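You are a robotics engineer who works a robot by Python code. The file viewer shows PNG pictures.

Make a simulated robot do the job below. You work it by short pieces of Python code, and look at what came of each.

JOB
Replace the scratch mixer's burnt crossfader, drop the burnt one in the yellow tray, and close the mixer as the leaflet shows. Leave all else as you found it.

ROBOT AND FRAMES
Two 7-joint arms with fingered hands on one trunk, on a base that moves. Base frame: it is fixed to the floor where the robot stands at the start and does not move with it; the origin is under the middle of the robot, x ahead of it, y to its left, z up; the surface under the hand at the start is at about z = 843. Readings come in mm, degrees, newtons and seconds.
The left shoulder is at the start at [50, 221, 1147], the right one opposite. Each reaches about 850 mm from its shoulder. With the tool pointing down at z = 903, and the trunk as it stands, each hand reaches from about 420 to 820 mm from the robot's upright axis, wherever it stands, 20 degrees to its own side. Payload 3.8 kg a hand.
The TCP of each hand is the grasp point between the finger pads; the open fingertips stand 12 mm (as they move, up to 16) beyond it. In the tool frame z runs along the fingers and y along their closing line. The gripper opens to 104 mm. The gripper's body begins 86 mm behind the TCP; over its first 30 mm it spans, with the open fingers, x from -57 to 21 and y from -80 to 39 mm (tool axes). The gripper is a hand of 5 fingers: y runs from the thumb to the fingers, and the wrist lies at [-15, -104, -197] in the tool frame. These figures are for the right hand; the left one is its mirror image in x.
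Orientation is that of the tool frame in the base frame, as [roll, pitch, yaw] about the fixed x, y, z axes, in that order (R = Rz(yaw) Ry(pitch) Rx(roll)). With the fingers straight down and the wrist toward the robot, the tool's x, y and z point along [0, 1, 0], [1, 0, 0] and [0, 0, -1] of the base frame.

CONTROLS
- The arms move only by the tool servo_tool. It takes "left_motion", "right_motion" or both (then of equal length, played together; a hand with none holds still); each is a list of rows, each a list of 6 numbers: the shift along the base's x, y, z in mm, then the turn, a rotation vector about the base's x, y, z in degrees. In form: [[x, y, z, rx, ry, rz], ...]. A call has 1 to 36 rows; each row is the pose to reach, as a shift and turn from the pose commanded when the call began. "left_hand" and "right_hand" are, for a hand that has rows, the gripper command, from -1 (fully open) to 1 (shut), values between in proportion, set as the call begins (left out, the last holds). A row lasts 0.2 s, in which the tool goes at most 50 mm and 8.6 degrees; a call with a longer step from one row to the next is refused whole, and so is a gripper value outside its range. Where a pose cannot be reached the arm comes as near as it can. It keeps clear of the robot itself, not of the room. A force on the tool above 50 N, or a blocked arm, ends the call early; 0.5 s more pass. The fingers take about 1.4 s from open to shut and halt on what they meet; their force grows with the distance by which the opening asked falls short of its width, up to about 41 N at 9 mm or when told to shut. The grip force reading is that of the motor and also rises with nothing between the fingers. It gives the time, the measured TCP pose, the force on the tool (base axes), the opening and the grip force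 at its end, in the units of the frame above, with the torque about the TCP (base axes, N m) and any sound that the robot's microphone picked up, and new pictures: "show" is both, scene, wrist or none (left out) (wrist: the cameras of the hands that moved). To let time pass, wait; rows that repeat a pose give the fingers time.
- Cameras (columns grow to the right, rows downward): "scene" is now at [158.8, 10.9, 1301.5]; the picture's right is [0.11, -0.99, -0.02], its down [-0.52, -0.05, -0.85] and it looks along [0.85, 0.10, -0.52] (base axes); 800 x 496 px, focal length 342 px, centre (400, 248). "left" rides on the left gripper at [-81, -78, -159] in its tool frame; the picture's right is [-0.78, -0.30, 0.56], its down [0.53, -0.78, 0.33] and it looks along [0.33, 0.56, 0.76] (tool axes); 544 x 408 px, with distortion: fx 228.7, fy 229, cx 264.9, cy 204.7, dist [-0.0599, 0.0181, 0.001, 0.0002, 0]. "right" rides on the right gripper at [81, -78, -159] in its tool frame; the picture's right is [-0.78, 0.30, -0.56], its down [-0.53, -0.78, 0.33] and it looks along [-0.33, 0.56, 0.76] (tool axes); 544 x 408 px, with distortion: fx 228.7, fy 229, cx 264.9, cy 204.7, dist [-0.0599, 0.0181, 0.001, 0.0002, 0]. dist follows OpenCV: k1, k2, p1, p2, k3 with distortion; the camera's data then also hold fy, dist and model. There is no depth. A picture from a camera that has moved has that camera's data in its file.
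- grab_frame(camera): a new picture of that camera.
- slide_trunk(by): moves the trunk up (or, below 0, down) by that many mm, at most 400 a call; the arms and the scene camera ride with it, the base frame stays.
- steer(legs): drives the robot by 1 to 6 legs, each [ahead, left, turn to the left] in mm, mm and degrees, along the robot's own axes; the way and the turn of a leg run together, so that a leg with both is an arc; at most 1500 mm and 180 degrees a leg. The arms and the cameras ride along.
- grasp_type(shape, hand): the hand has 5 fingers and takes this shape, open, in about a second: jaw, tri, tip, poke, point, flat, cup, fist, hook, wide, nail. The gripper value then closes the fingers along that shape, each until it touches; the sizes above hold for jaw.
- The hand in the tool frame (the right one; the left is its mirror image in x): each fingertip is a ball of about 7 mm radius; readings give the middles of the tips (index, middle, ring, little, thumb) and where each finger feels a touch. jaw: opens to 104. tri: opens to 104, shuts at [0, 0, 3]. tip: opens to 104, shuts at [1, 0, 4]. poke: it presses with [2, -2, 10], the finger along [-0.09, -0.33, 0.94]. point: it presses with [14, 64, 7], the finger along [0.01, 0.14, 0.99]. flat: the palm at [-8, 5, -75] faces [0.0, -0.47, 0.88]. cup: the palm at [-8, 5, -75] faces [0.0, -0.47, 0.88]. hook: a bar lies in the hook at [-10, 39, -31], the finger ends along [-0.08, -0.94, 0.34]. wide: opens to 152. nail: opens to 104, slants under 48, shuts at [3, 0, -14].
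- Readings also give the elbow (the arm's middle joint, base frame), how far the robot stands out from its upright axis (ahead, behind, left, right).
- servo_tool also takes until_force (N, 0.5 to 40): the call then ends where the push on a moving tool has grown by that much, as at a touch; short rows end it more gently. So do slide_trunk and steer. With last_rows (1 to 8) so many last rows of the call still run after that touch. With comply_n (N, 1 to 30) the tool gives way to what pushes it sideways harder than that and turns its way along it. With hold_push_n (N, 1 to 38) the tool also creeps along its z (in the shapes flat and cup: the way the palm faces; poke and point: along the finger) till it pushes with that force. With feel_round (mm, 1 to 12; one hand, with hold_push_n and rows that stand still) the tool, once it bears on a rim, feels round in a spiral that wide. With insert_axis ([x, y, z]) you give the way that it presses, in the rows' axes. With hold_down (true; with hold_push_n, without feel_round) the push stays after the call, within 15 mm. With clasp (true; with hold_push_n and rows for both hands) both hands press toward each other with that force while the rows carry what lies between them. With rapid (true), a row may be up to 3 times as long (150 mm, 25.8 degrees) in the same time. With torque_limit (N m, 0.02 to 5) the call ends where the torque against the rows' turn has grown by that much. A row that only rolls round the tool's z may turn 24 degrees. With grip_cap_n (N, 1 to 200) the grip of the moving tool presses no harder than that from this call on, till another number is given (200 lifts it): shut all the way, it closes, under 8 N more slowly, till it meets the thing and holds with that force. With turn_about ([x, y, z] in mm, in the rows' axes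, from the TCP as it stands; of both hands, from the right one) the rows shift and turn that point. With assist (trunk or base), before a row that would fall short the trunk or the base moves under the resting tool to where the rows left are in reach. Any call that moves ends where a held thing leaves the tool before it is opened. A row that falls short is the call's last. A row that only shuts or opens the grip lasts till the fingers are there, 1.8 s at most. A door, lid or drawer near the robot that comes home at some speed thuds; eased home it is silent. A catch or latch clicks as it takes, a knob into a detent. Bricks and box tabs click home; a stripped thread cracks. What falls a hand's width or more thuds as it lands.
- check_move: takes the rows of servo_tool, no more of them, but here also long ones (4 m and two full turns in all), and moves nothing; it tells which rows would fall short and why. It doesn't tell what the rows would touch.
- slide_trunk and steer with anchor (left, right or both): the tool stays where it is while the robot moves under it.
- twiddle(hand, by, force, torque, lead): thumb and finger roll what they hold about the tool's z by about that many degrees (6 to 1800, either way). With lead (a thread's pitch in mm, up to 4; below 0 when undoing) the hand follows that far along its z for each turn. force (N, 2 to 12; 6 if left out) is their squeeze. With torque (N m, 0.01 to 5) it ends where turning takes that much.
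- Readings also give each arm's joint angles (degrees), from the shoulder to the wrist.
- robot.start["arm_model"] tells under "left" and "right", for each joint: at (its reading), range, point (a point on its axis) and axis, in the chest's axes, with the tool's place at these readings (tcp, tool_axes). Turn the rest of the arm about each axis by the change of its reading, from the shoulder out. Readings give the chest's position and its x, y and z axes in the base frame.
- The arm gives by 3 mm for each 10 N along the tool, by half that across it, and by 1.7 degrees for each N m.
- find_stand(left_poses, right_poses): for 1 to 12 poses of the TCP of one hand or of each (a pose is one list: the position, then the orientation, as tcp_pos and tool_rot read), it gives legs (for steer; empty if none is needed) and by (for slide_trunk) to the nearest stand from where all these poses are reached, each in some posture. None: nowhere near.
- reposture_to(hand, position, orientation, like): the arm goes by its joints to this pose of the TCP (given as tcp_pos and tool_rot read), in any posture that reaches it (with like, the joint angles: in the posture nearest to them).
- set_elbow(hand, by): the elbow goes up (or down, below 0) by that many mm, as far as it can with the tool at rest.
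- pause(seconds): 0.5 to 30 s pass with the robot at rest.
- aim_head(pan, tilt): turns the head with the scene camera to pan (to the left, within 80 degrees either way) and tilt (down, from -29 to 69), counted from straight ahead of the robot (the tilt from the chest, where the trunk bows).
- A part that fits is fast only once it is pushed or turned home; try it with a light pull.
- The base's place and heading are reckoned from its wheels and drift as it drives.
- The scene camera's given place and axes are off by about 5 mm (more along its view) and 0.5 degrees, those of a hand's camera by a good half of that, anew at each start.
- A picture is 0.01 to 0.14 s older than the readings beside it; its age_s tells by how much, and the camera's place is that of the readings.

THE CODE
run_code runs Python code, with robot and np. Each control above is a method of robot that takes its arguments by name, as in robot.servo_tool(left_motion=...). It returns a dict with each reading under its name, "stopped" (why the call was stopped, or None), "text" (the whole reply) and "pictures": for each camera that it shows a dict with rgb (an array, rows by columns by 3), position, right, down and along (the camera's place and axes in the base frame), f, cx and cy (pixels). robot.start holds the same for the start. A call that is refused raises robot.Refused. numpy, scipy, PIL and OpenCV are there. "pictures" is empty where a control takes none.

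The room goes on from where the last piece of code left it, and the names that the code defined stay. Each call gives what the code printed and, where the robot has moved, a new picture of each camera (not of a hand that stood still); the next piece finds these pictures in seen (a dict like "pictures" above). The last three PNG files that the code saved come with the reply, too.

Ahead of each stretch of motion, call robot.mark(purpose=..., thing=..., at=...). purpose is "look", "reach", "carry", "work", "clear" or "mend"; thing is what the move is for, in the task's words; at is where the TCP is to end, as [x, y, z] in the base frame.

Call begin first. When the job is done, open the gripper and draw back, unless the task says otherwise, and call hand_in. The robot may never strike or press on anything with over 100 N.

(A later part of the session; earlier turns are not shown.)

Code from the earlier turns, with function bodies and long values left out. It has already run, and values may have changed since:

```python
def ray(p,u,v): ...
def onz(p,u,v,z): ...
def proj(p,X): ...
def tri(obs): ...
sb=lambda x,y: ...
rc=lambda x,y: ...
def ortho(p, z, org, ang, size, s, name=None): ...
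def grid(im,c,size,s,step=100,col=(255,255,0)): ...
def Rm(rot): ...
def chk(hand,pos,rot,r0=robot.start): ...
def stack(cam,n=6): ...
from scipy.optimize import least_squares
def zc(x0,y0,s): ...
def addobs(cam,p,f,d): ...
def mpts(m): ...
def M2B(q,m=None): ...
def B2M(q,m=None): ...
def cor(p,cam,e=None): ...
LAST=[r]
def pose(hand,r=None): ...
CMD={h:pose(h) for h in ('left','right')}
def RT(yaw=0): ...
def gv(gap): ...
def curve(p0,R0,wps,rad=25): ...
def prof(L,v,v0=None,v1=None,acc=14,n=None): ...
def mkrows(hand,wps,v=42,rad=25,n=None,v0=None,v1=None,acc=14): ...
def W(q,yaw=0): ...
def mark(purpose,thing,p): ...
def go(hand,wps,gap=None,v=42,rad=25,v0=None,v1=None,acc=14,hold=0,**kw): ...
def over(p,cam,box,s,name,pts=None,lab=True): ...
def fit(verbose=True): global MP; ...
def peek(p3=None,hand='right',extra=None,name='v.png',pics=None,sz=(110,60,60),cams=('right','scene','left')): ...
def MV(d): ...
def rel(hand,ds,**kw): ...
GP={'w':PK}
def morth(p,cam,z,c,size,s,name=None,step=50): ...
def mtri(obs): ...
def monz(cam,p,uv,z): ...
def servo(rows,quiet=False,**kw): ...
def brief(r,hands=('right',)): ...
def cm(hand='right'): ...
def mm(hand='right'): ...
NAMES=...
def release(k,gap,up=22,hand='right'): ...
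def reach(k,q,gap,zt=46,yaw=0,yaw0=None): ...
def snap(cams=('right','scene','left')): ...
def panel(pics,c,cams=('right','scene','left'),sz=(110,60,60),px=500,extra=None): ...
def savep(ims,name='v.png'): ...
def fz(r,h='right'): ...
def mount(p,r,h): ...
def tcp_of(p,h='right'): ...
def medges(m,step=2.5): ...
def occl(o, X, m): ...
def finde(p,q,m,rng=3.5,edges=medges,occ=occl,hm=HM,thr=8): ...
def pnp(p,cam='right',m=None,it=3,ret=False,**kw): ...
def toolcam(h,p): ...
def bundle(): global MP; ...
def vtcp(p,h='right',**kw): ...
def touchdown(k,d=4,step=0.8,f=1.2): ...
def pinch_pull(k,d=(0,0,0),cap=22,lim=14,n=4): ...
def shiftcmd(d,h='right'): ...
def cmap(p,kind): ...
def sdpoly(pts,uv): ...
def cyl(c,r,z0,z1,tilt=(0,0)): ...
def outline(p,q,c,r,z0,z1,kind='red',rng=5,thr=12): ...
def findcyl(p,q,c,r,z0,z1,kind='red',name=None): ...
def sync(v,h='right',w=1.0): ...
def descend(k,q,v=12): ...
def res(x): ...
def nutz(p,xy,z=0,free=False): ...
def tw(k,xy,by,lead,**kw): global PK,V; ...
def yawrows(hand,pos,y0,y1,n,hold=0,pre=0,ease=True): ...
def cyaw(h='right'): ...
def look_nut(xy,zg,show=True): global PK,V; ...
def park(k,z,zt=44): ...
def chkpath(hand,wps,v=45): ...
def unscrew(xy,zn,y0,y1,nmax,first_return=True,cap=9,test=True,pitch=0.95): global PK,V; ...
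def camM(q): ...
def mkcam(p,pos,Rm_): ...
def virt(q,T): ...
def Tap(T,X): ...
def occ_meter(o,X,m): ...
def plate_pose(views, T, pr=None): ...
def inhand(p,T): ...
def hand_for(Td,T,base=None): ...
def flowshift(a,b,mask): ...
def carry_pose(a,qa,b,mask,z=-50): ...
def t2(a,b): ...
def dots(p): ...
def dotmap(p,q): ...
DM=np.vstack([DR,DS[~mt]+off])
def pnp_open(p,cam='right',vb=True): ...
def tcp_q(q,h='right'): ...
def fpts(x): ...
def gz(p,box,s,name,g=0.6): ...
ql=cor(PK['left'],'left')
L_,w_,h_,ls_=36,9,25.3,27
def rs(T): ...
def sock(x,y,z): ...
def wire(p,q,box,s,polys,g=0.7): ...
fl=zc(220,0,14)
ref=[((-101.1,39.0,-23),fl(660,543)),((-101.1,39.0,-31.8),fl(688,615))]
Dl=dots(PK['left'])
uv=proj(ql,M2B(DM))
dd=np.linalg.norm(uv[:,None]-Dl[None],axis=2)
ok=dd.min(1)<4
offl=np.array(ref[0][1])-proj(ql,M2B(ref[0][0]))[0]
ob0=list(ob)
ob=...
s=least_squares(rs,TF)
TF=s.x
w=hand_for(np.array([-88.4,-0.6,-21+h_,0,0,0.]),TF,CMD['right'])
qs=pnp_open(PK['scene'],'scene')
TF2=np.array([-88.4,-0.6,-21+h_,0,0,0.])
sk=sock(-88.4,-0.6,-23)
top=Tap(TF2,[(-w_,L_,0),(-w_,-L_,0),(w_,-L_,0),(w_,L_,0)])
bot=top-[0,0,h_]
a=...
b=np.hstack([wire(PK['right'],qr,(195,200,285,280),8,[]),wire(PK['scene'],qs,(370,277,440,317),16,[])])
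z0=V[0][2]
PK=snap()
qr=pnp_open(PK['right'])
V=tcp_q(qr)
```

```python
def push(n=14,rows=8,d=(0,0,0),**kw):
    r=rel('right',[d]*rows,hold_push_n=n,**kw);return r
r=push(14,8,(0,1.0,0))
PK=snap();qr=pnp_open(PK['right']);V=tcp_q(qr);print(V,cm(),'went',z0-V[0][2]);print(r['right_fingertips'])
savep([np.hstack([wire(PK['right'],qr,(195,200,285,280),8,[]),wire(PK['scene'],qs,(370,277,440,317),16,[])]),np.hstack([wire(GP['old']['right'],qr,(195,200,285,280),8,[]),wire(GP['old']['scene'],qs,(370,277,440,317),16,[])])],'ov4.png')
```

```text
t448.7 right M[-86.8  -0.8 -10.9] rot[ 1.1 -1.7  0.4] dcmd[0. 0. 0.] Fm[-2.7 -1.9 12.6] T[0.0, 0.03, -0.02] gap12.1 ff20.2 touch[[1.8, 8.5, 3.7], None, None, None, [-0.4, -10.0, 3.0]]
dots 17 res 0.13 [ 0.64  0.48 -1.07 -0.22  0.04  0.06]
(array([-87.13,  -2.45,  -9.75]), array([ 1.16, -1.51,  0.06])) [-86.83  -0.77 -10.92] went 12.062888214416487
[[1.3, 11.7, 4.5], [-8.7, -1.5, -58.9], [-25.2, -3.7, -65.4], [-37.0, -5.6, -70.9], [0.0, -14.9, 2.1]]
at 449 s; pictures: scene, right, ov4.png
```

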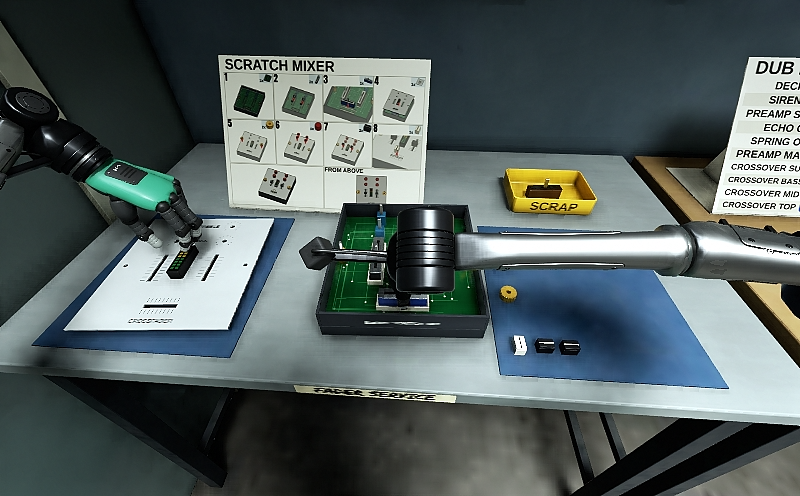

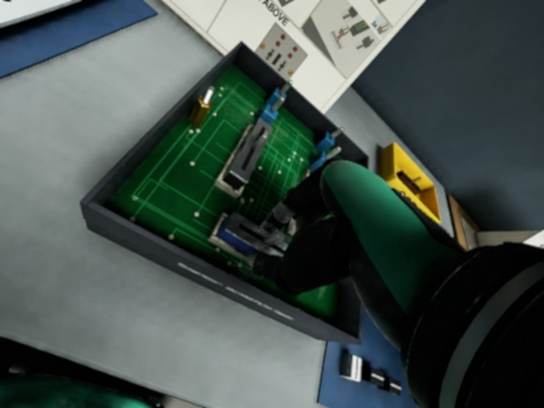

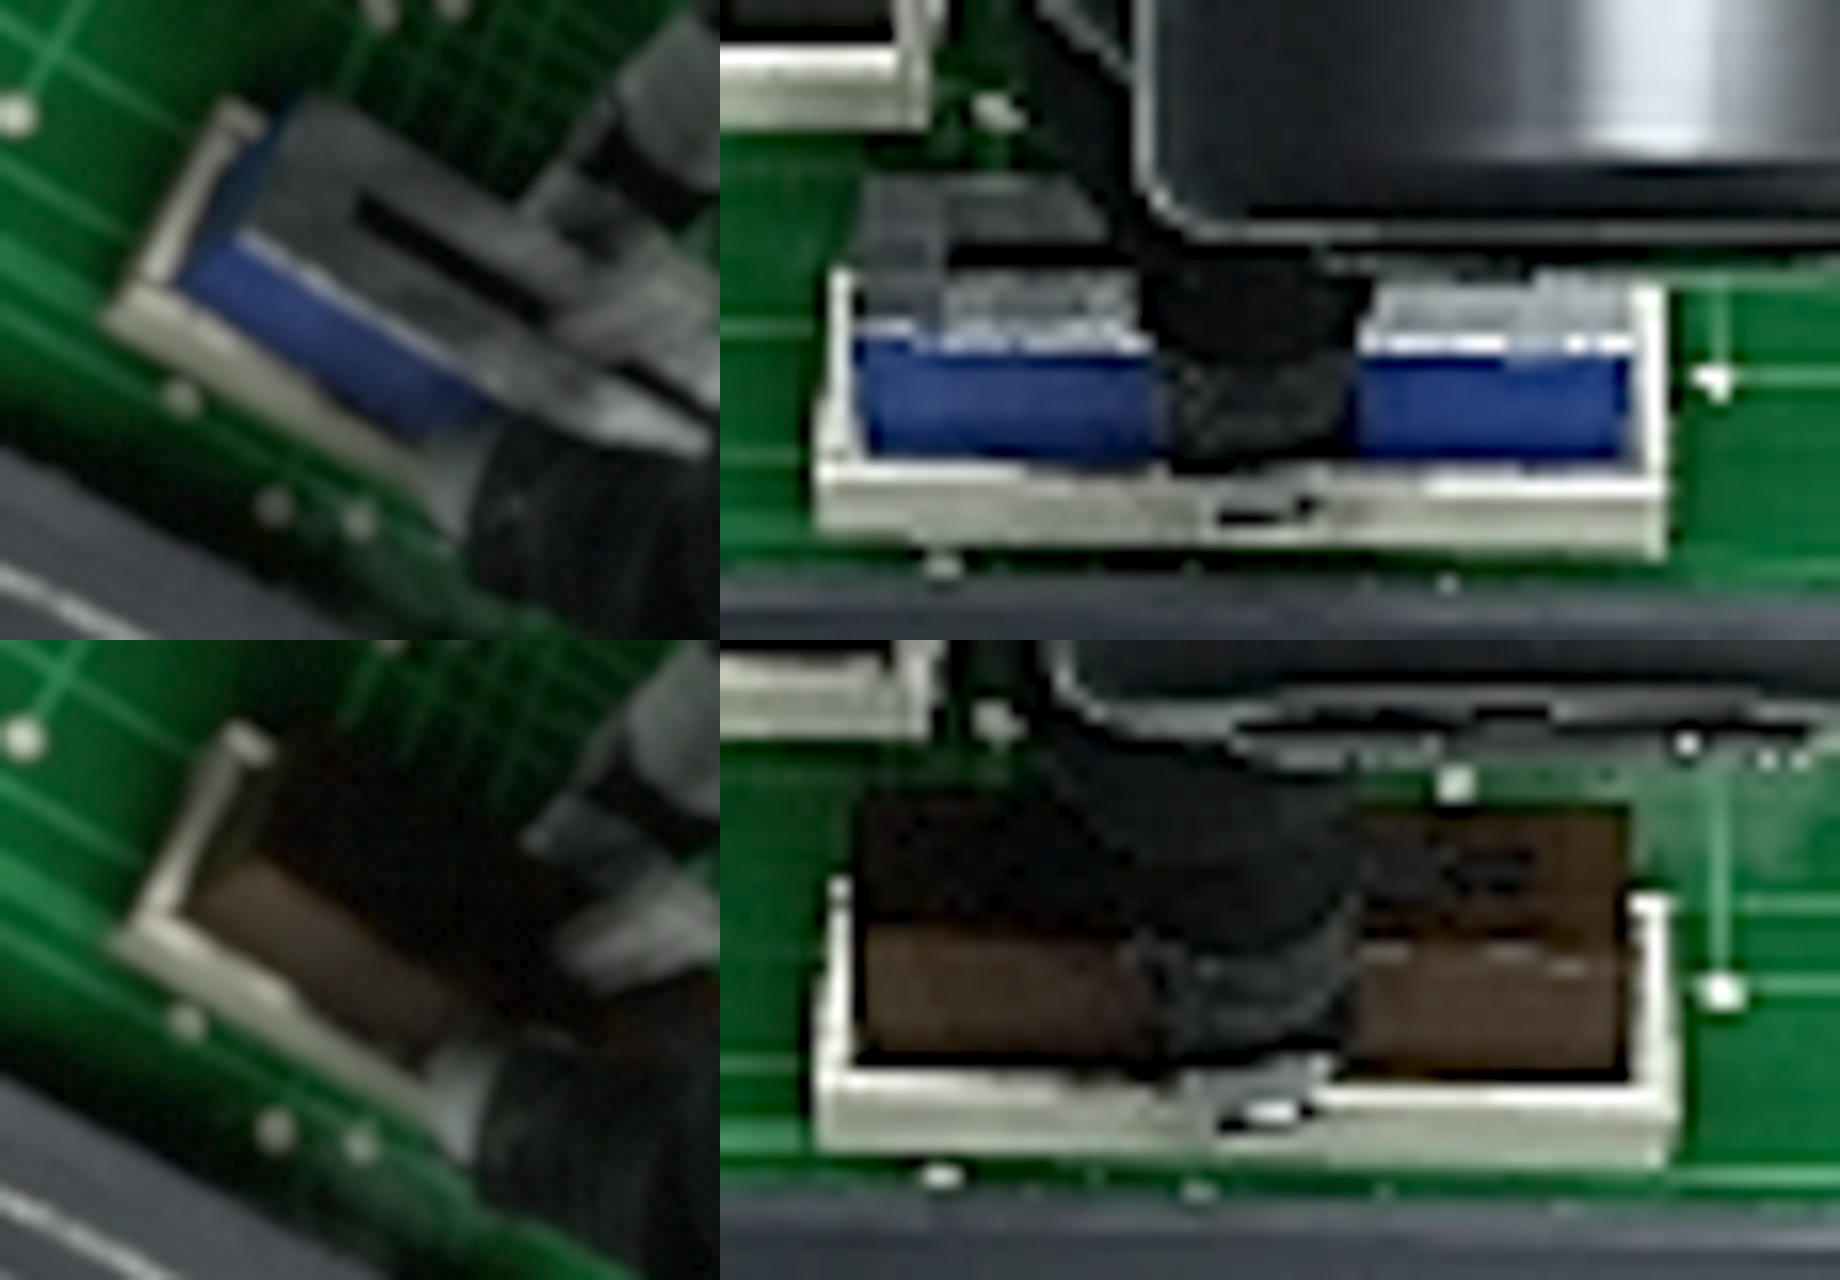

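```python
r=robot.pause(seconds=0.5);LAST[0]=r;brief(r)
f0=fz(r);zs=V[0][2]
up=max(0,f0)*0.3
r=rel('right',[(0,0,up+0.6),(0,0,up+1.3),(0,0,up+1.3),(0,0,up+1.3),(0,0,up+1.3)])
PK=snap();qr=pnp_open(PK['right']);V=tcp_q(qr);print(V,'rose',V[0][2]-zs)
savep([np.hstack([wire(PK['right'],qr,(195,200,285,280),8,[]),wire(PK['scene'],qs,(370,277,440,317),16,[])])],'ov5.png')
```

```text
t449.2 right M[-86.8  -0.8 -10.9] rot[ 1.1 -1.7  0.4] dcmd[0. 0. 0.] Fm[-3.7 -2.3 14.4] T[0.04, 0.03, 0.02] gap12.1 ff20.0 touch[[0.5, 7.7, 3.5], None, None, None, [-0.1, -10.0, 2.8]]
t450.3 right M[-87.   -0.4 -10.3] rot[ 1.1 -1.4  0.5] dcmd[-0.1  0.4 -5. ] Fm[-1.2 -0.1  4.9] T[0.02, -0.03, 0.01] gap12.6 ff19.9 touch[[-0.2, 7.2, 4.4], None, None, None, [0.0, -9.5, 2.1]]
dots 17 res 0.11 [ 0.53  0.3  -1.14 -0.3   0.04  0.07]
(array([-87.1 ,  -2.33,  -8.96]), array([ 1.09, -1.25,  0.04])) rose 0.7909651055413178
at 450 s; pictures: scene, ov5.png
```

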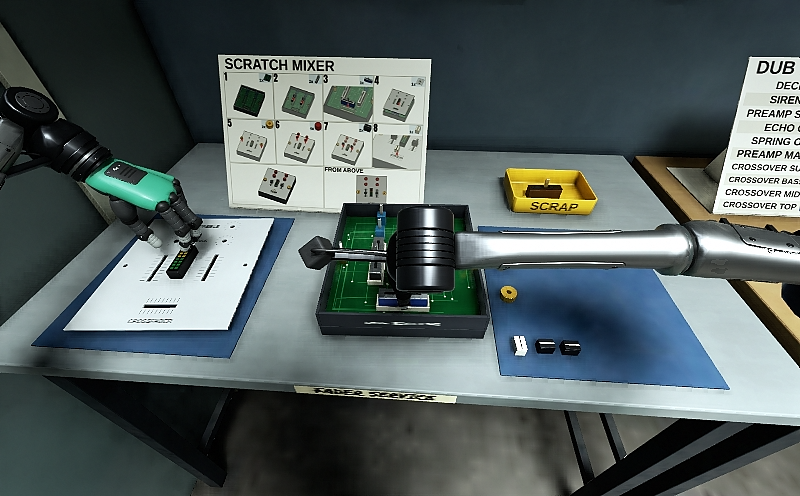

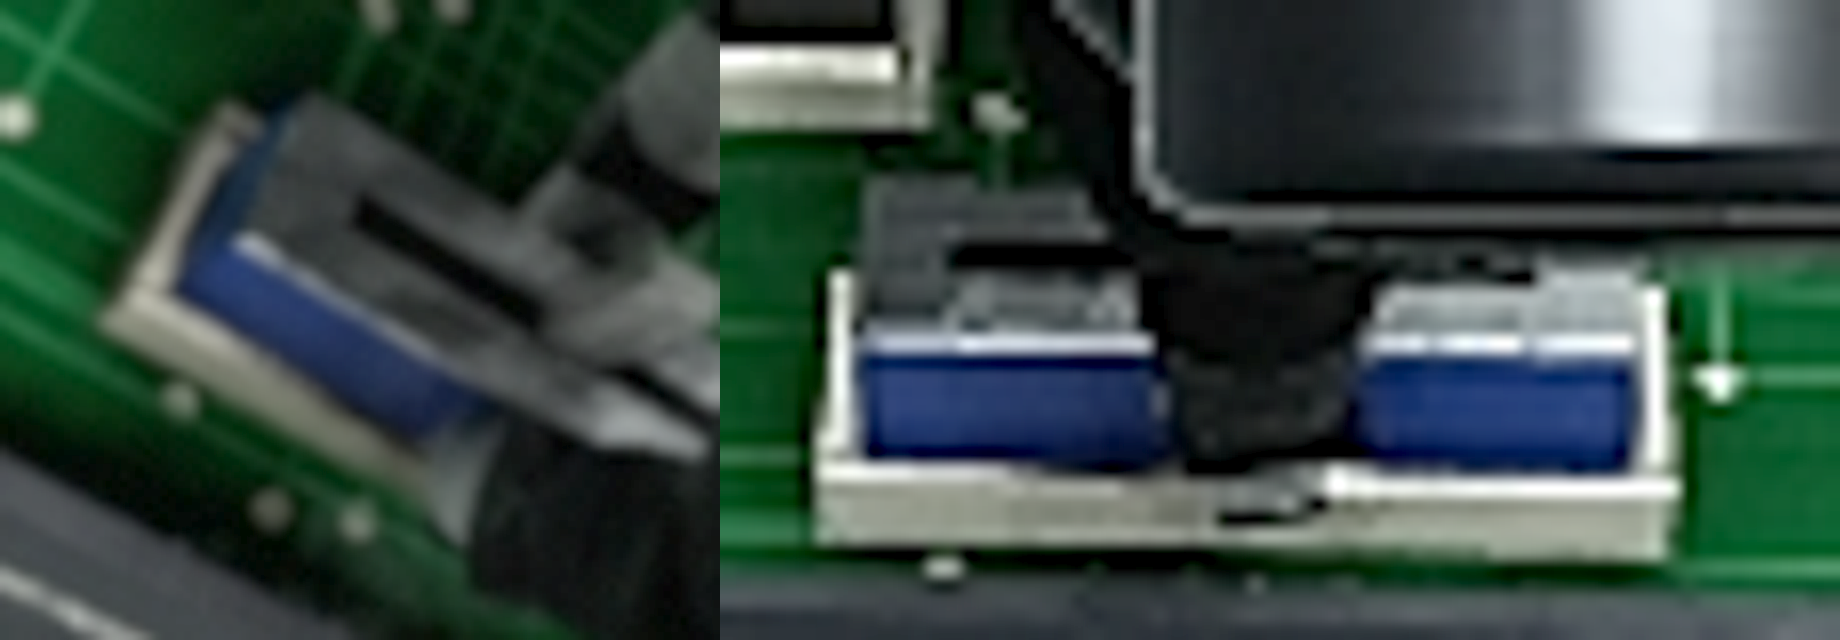

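```python
r=rel('right',[(0,0,2),(0,0,3.4),(0,0,4.3),(0,0,4.3),(0,0,4.3),(0,0,4.3)])
PK=snap();qr=pnp_open(PK['right']);V=tcp_q(qr);print(V,'rose',V[0][2]-zs)
savep([np.hstack([wire(PK['right'],qr,(195,200,285,280),8,[]),wire(PK['scene'],qs,(370,277,440,317),16,[])])],'ov6.png')
```

```text
t451.6 right M[-85.3  -1.5  -7.5] rot[ 1.1 -1.3  0.5] dcmd[ 1.6 -0.7 -6.5] Fm[-0.6 -0.3 -0.4] T[0.04, 0.04, 0.01] gap12.5 ff20.1 touch[[1.0, 7.8, 4.5], None, None, None, [0.0, -10.0, 3.3]]
dots 16 res 0.1 [ 1.98  0.33 -0.15 -0.28  0.03  0.1 ]
(array([-87.04,  -2.22,  -7.09]), array([ 0.97, -1.16, -0.02])) rose 2.661561831579319
at 452 s; pictures: scene, ov6.png
```

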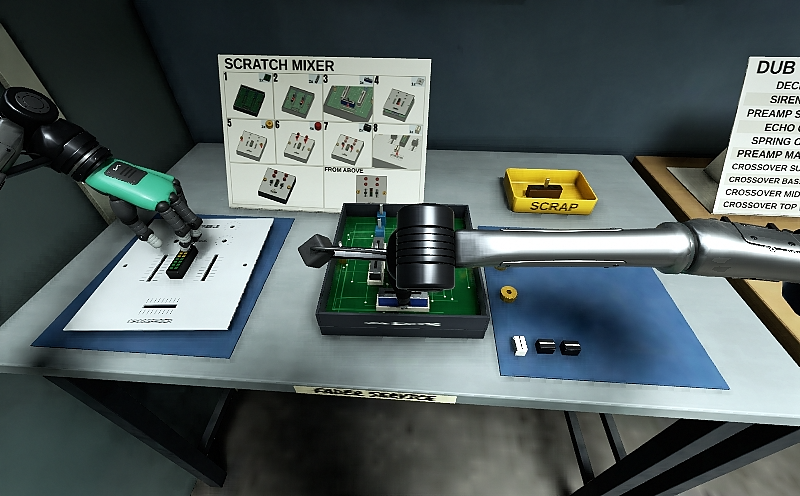

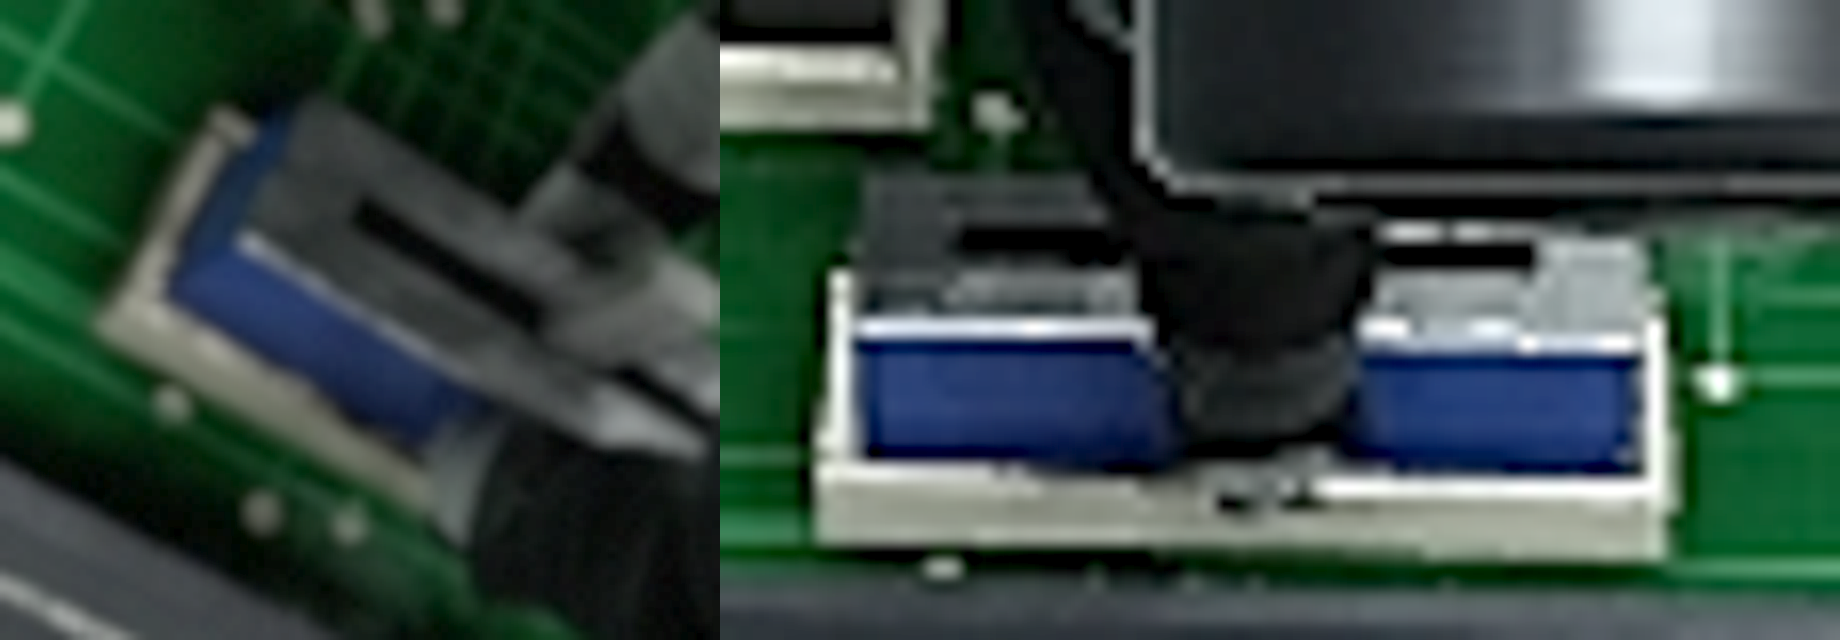

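```python
sync(V[0])
r=rel('right',[(0,0,0.8*i) for i in range(1,8)],until_force=2.0)
PK=snap();qr=pnp_open(PK['right']);V=tcp_q(qr);print(V,'rose',V[0][2]-zs)
savep([np.hstack([wire(PK['right'],qr,(195,200,285,280),8,[]),wire(PK['scene'],qs,(370,277,440,317),16,[])])],'ov7.png')
```

```text
t453.2 right M[-85.6  -1.1  -2.3] rot[ 1.  -1.1  0.4] dcmd[ 1.4  1.1 -0.8] F[ 0.1  0.2 -0.2] T[0.02, 0.04, -0.02] gap12.5 ff19.7 touch[[0.3, 7.7, 3.7], None, None, None, [0.0, -10.1, 3.5]]
dots 16 res 0.08 [ 0.58  0.54  0.61 -0.05  0.32  0.06]
(array([-86.84,  -2.86,  -2.19]), array([ 0.87, -1.42,  0.07])) rose 7.5600501307887935
at 453 s; pictures: scene, right, ov7.png
```

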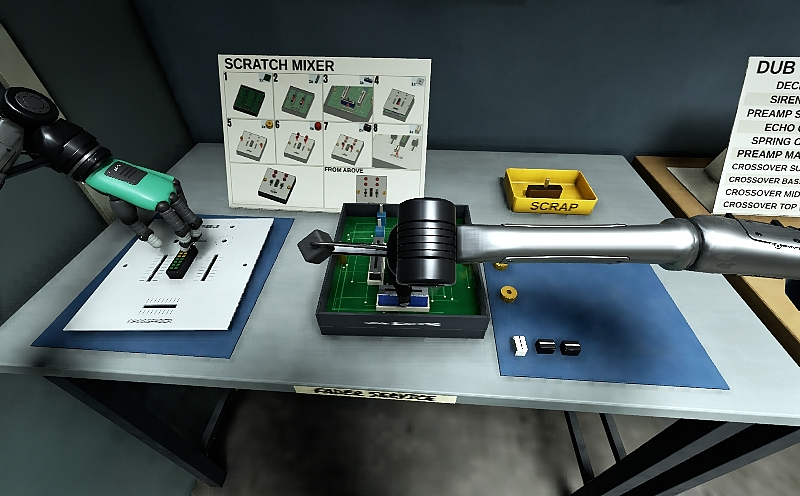

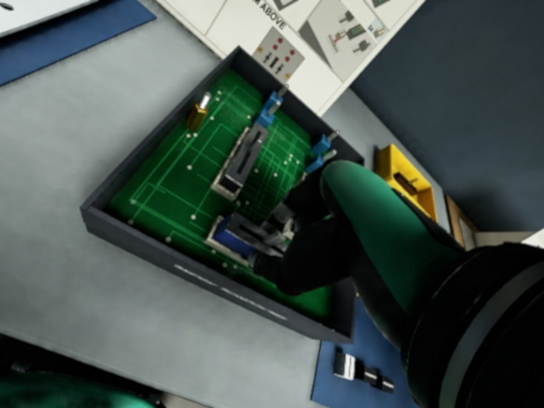

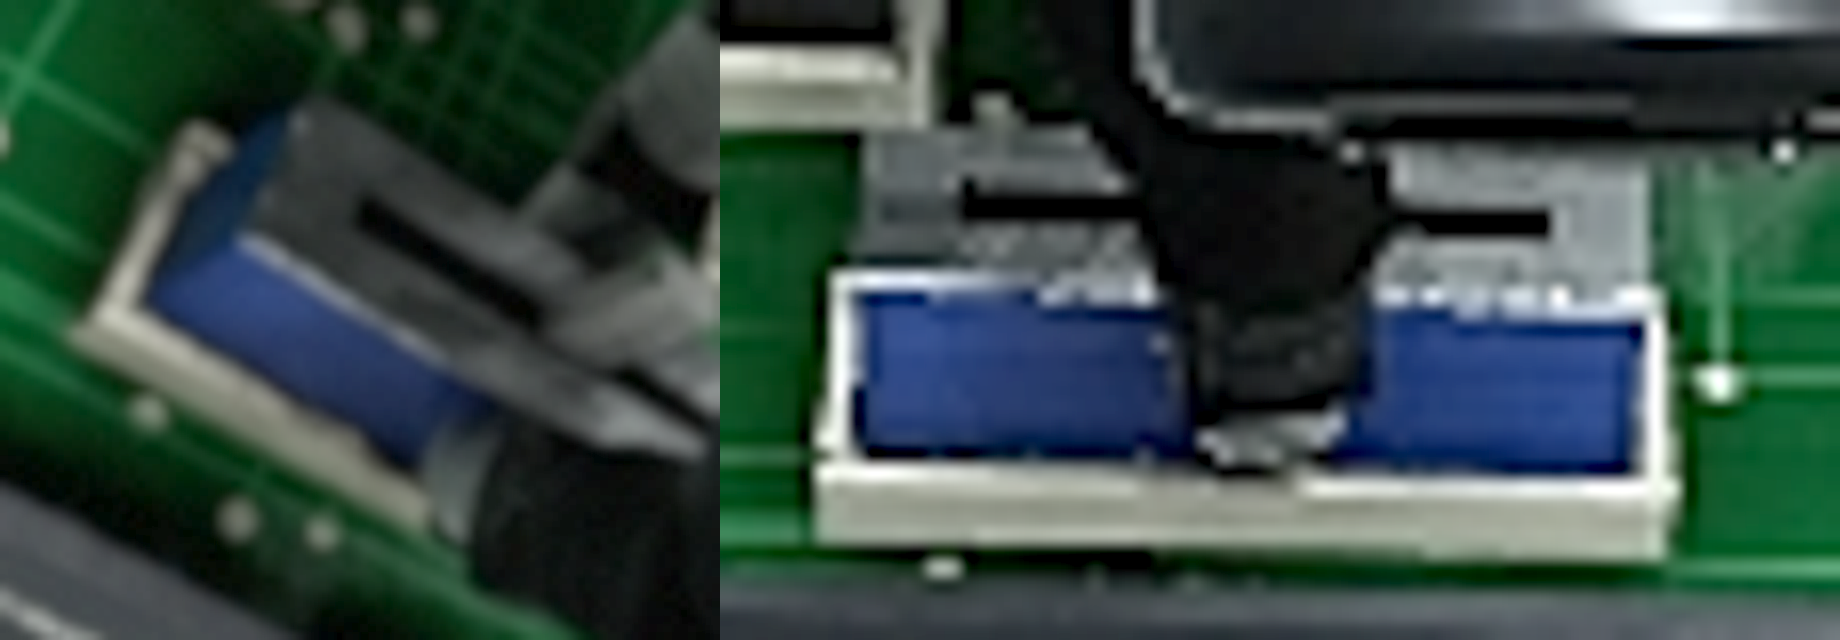

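```python
mark("work",NAMES['new'],M2B((-87,-2,-10)))
sync(V[0])
r=rel('right',[(0,0.3,2.5),(0,0.4,4.5),(0,0.4,4.5),(-0.1,0.5,2.5),(-0.2,0.6,0.5),(-0.2,0.6,-1.5),(-0.2,0.6,-3.5),(-0.2,0.6,-5)],right_hand=1,grip_cap_n=28)
if abs(fz(r))<6:
    r=push(26,10)
    PK=snap();qr=pnp_open(PK['right']);V=tcp_q(qr);print(V,r['right_fingertips'])
    savep([np.hstack([wire(PK['right'],qr,(195,200,285,280),8,[]),wire(PK['scene'],qs,(370,277,440,317),16,[])])],'ov8.png')
```

```text
t455.2 right M[-86.5  -0.3  -1.8] rot[ 1.2 -1.8  0.5] dcmd[0.6 2.  5.4] F[-0.5 -2.3 10.6] T[0.0, 0.01, 0.03] gap11.1 ff27.7 touch[[0.7, 7.8, 3.7], None, None, None, [-2.1, -10.0, 2.0]]
at 455 s; pictures: scene
```

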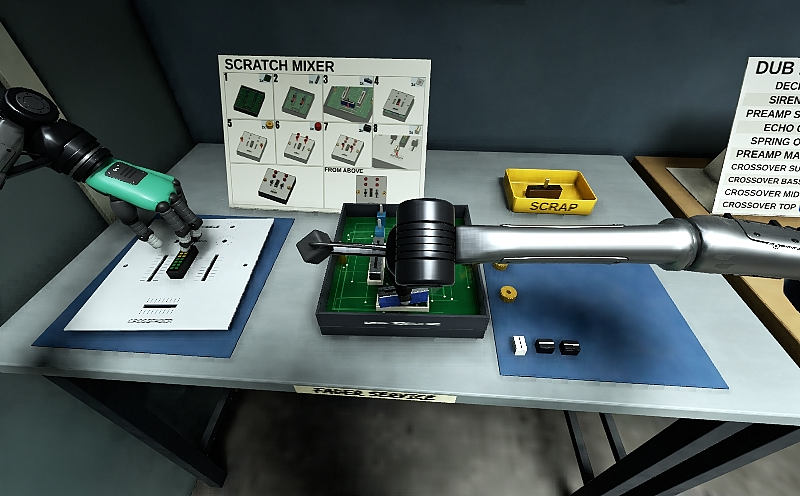

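```python
mark("mend",NAMES['new'],M2B((-87,-2,4)))
r=rel('right',[(0,0,4),(0,0,8),(0,0,10),(0,0,10)],right_hand=1,grip_cap_n=18);print(r['right_fingertips'])
PK=snap();qr=pnp_open(PK['right']);V=tcp_q(qr);print(V,cm());qs=pnp_open(PK['scene'],'scene')
gz(PK['right'],(195,195,305,295),10,'a.png');gz(PK['scene'],(365,260,445,320),14,'b.png');gz(PK['left'],(220,0,290,70),14,'c.png')
```

```text
t456.4 right M[-85.6  -0.2   1.1] rot[ 1.1 -1.4  0.4] dcmd[ 1.5  2.1 -1.7] F[ 0.4 -0.4 -1.6] T[0.0, -0.01, 0.01] gap12.2 ff18.0 touch[[1.3, 8.2, 3.6], None, None, None, [4.3, -9.9, 2.4]]
[[0.9, 10.7, 4.3], [-8.7, -1.5, -58.9], [-25.2, -3.7, -65.4], [-37.0, -5.6, -70.9], [4.9, -15.1, 3.0]]
dots 16 res 0.09 [ 0.41 -0.11  0.77 -0.03  0.33  0.07]
(array([-86.59,  -1.67,   2.2 ]), array([ 0.89, -1.42,  0.11])) [-87.04  -2.26   2.81]
dots 21 res 0.18 [ 1.14  0.3  -0.13 -0.01  0.02  0.36]
at 456 s; pictures: scene, right, a.png, b.png, c.png
```

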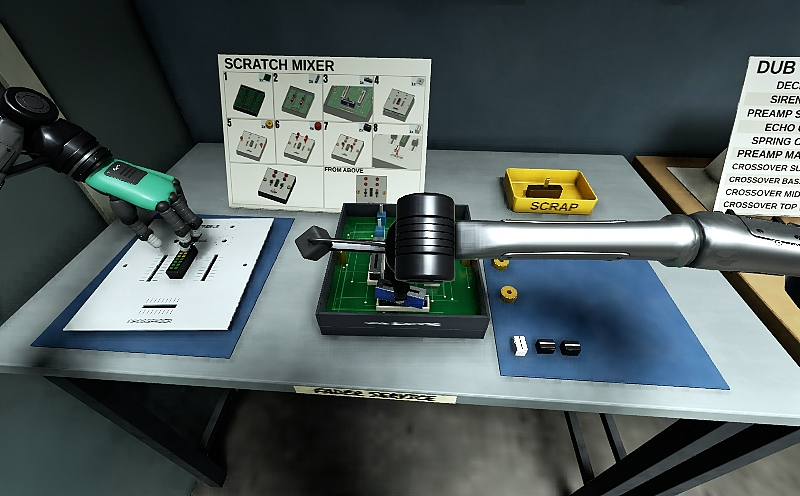

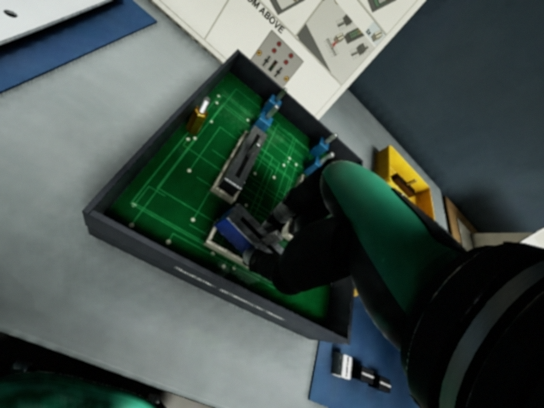

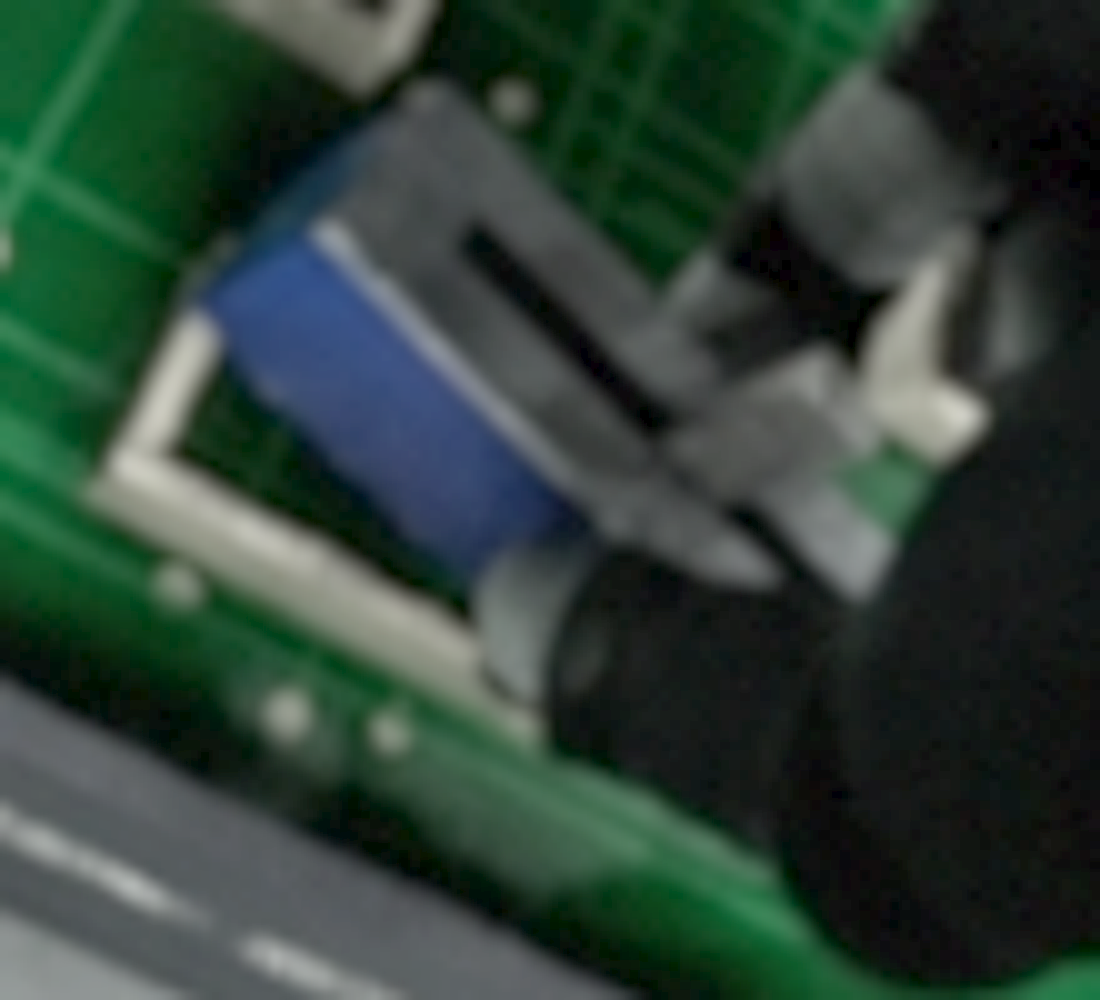

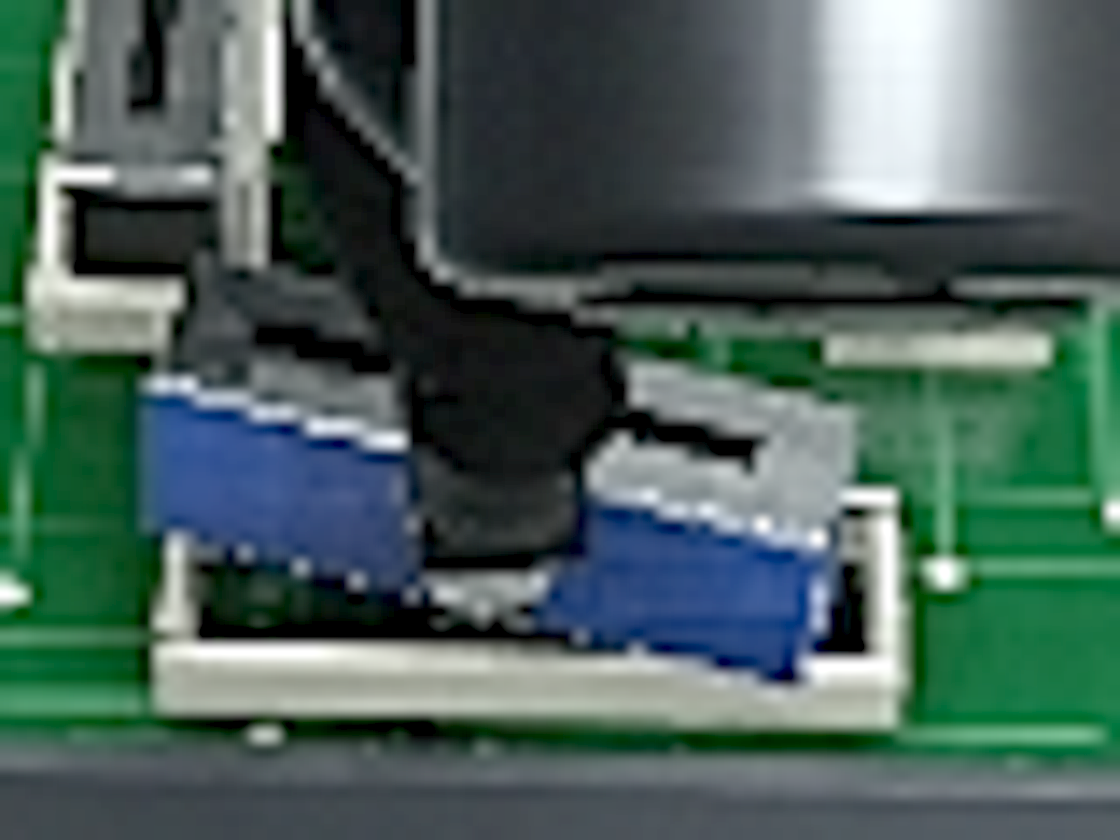

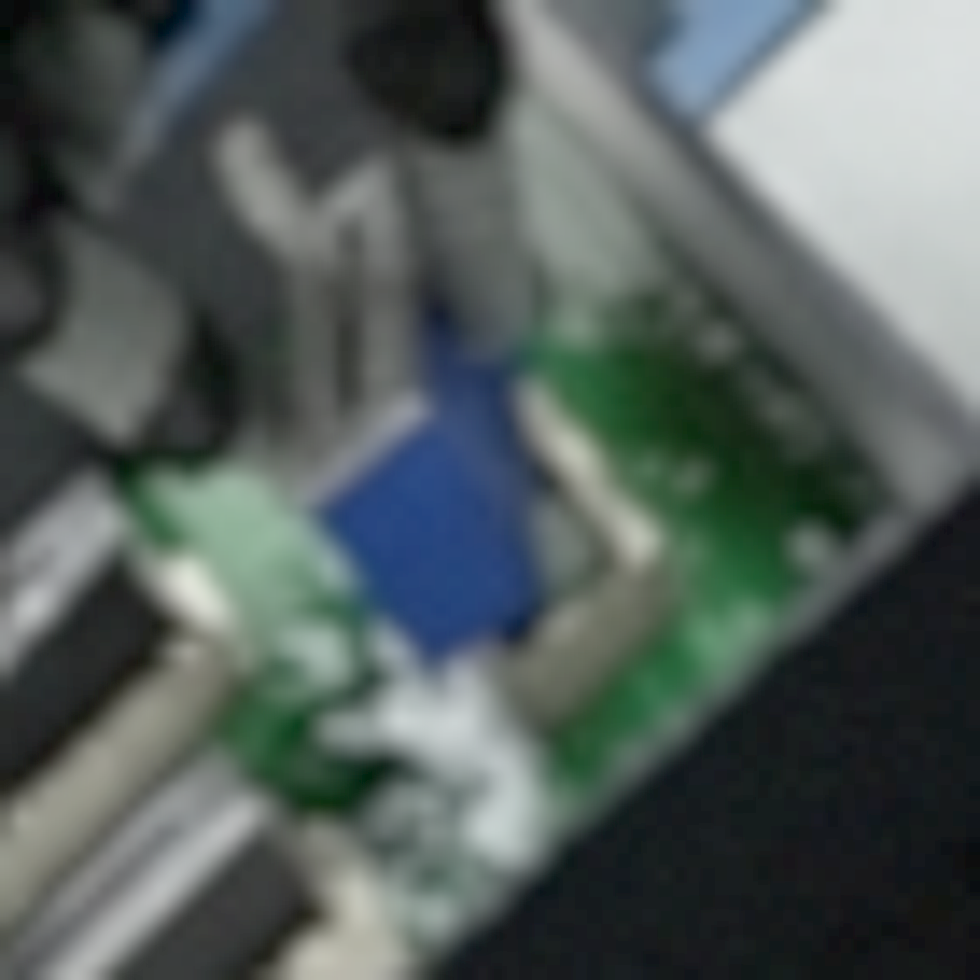

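```python
for i in range(4):
    r=robot.pause(seconds=0.5);LAST[0]=r;print(r['clock'],r['right_fingertips'][0],r['right_fingertips'][4],r['right_finger_force'],r['right_finger_gap'],r['right_mean force'])
```

```text
456.9 [0.9, 10.7, 4.3] [2.6, -15.8, 3.2] 18.0 12.3 [0.43, -0.41, -0.27]
457.4 [0.9, 10.7, 4.3] [1.2, -15.7, 2.5] 17.4 11.8 [-0.09, 0.03, -0.19]
457.9 [0.9, 10.7, 4.3] [-0.4, -15.9, 2.1] 17.9 11.7 [0.11, 0.05, -0.5]
458.4 [0.9, 10.7, 4.3] [-0.4, -15.9, 2.1] 17.9 11.7 [-0.22, 0.29, -0.54]
at 458 s; pictures: scene
```

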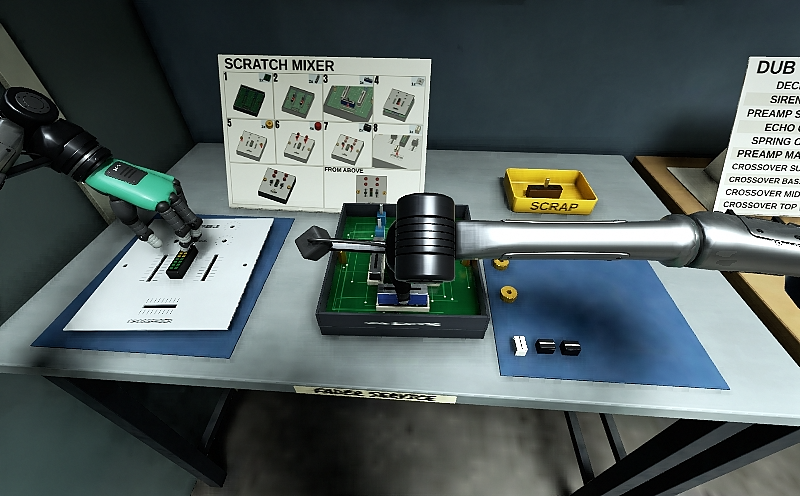

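```python
PK=snap();qr=pnp_open(PK['right']);V=tcp_q(qr);print(V,cm());qs=pnp_open(PK['scene'],'scene')
gz(PK['right'],(195,195,305,295),10,'a.png');gz(PK['scene'],(365,260,445,320),14,'b.png');gz(PK['left'],(220,0,290,70),14,'c.png')
```

```text
dots 16 res 0.13 [ 0.37 -0.14  0.78 -0.03  0.32  0.07]
(array([-86.63,  -1.68,   2.19]), array([ 0.9 , -1.42,  0.11])) [-87.04  -2.26   2.81]
dots 22 res 0.19 [ 1.3   0.17 -0.4  -0.    0.01  0.42]
at 458 s; pictures: a.png, b.png, c.png
```

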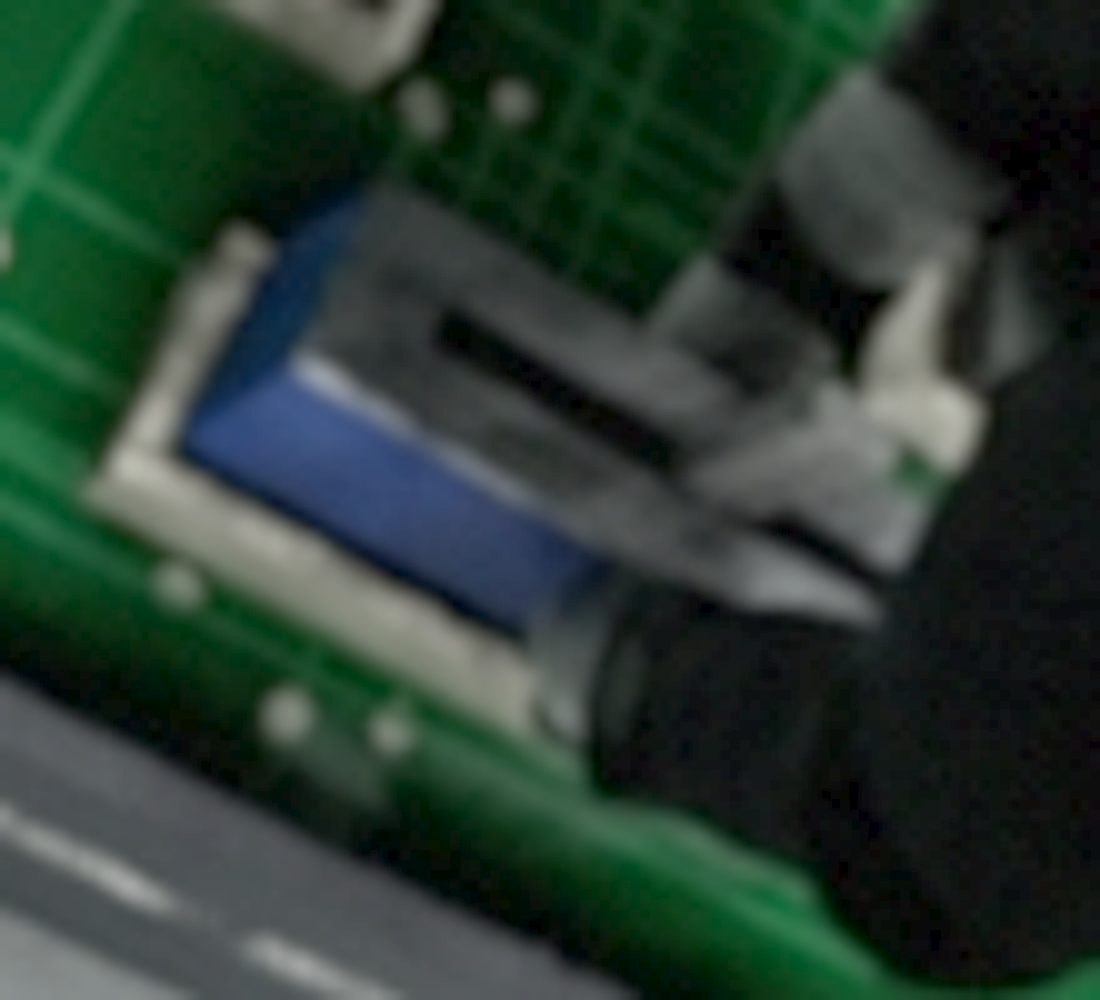

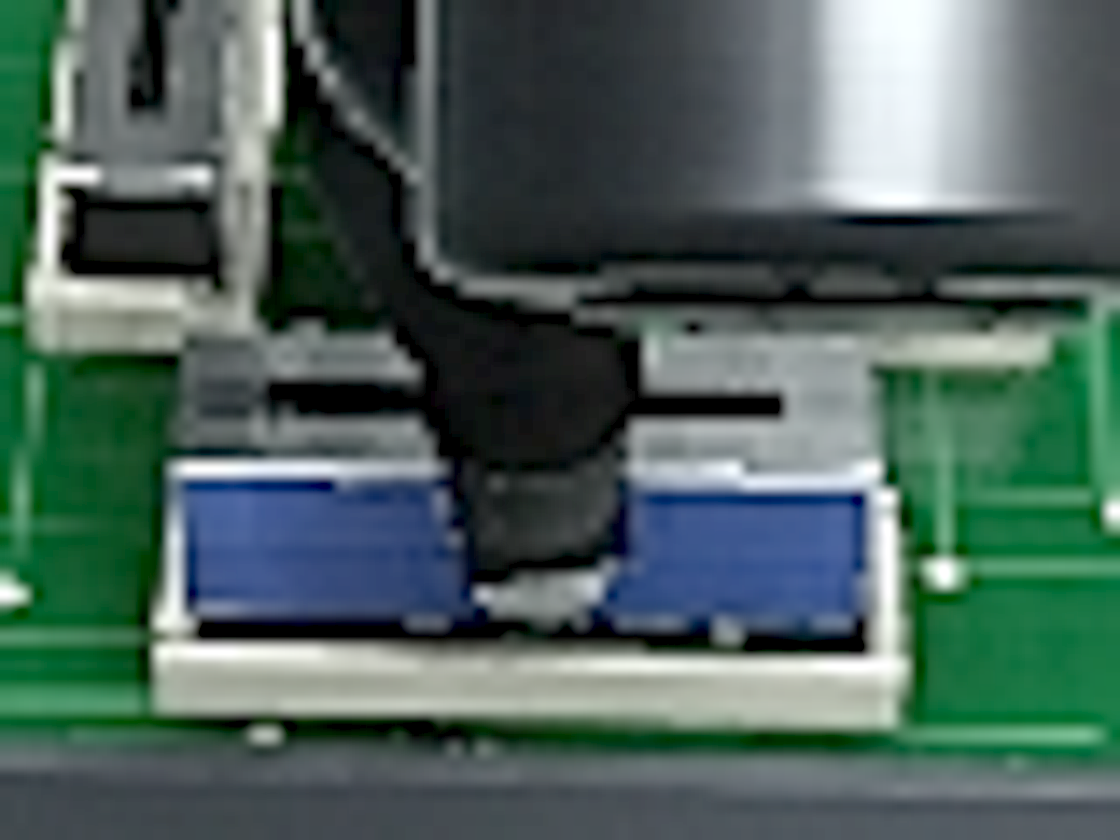

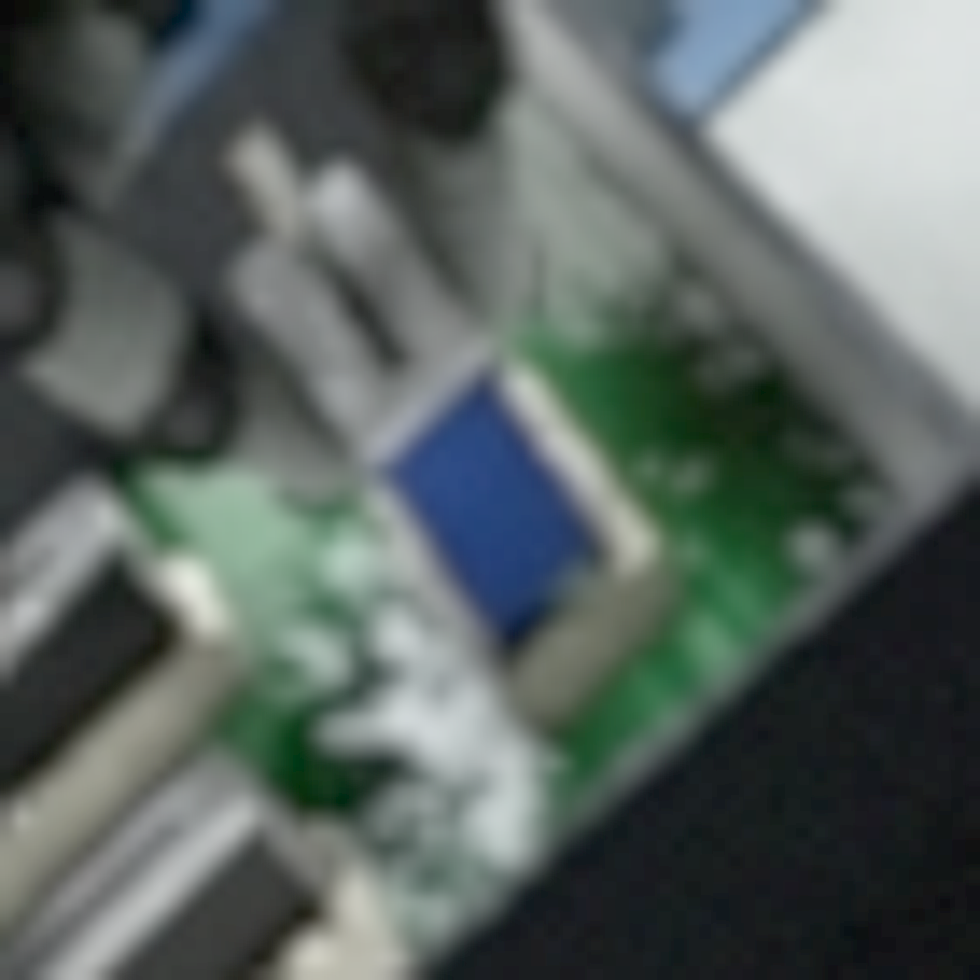

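```python
mark("work",NAMES['new'],M2B((-87,-2,-10)))
sync(V[0]);z0=V[0][2]
r=rel('right',[(-0.5,0,-1.3*i) for i in range(1,10)],until_force=4)
PK=snap(('right',));qr=pnp_open(PK['right']);V=tcp_q(qr);print(V,'went',z0-V[0][2])
if z0-V[0][2]>6:
    r=push(26,10,right_hand=1,grip_cap_n=26)
    PK=snap();qr=pnp_open(PK['right']);V=tcp_q(qr);print(V,r['right_fingertips']);zs=V[0][2]
    ims=[np.hstack([wire(PK['right'],qr,(195,200,285,280),8,[]),wire(PK['scene'],qs,(370,277,440,317),16,[])])]
    savep(ims,'ov8.png')
```

```text
t460.2 right M[-87.5   0.7  -2. ] rot[ 1.1 -1.4  0.4] dcmd[-0.3  2.4  0. ] F[-0.8 -1.  -0.2] T[0.06, 0.01, 0.0] gap11.8 ff18.1 touch[[1.5, 6.4, 3.8], None, None, None, [0.4, -10.3, 2.7]]
   | stopped in row 6 (right hand): the force on the tool changed by as much as was asked; the commanded pose now lies on the row's line, as far along as the tool got
dots 16 res 0.11 [ 1.5   0.56  0.49 -0.08  0.05  0.07]
(array([-87.3 ,  -0.46,  -0.85]), array([ 1.08, -1.31,  0.14])) went 3.0383528398508584
at 460 s; pictures: scene, right
```

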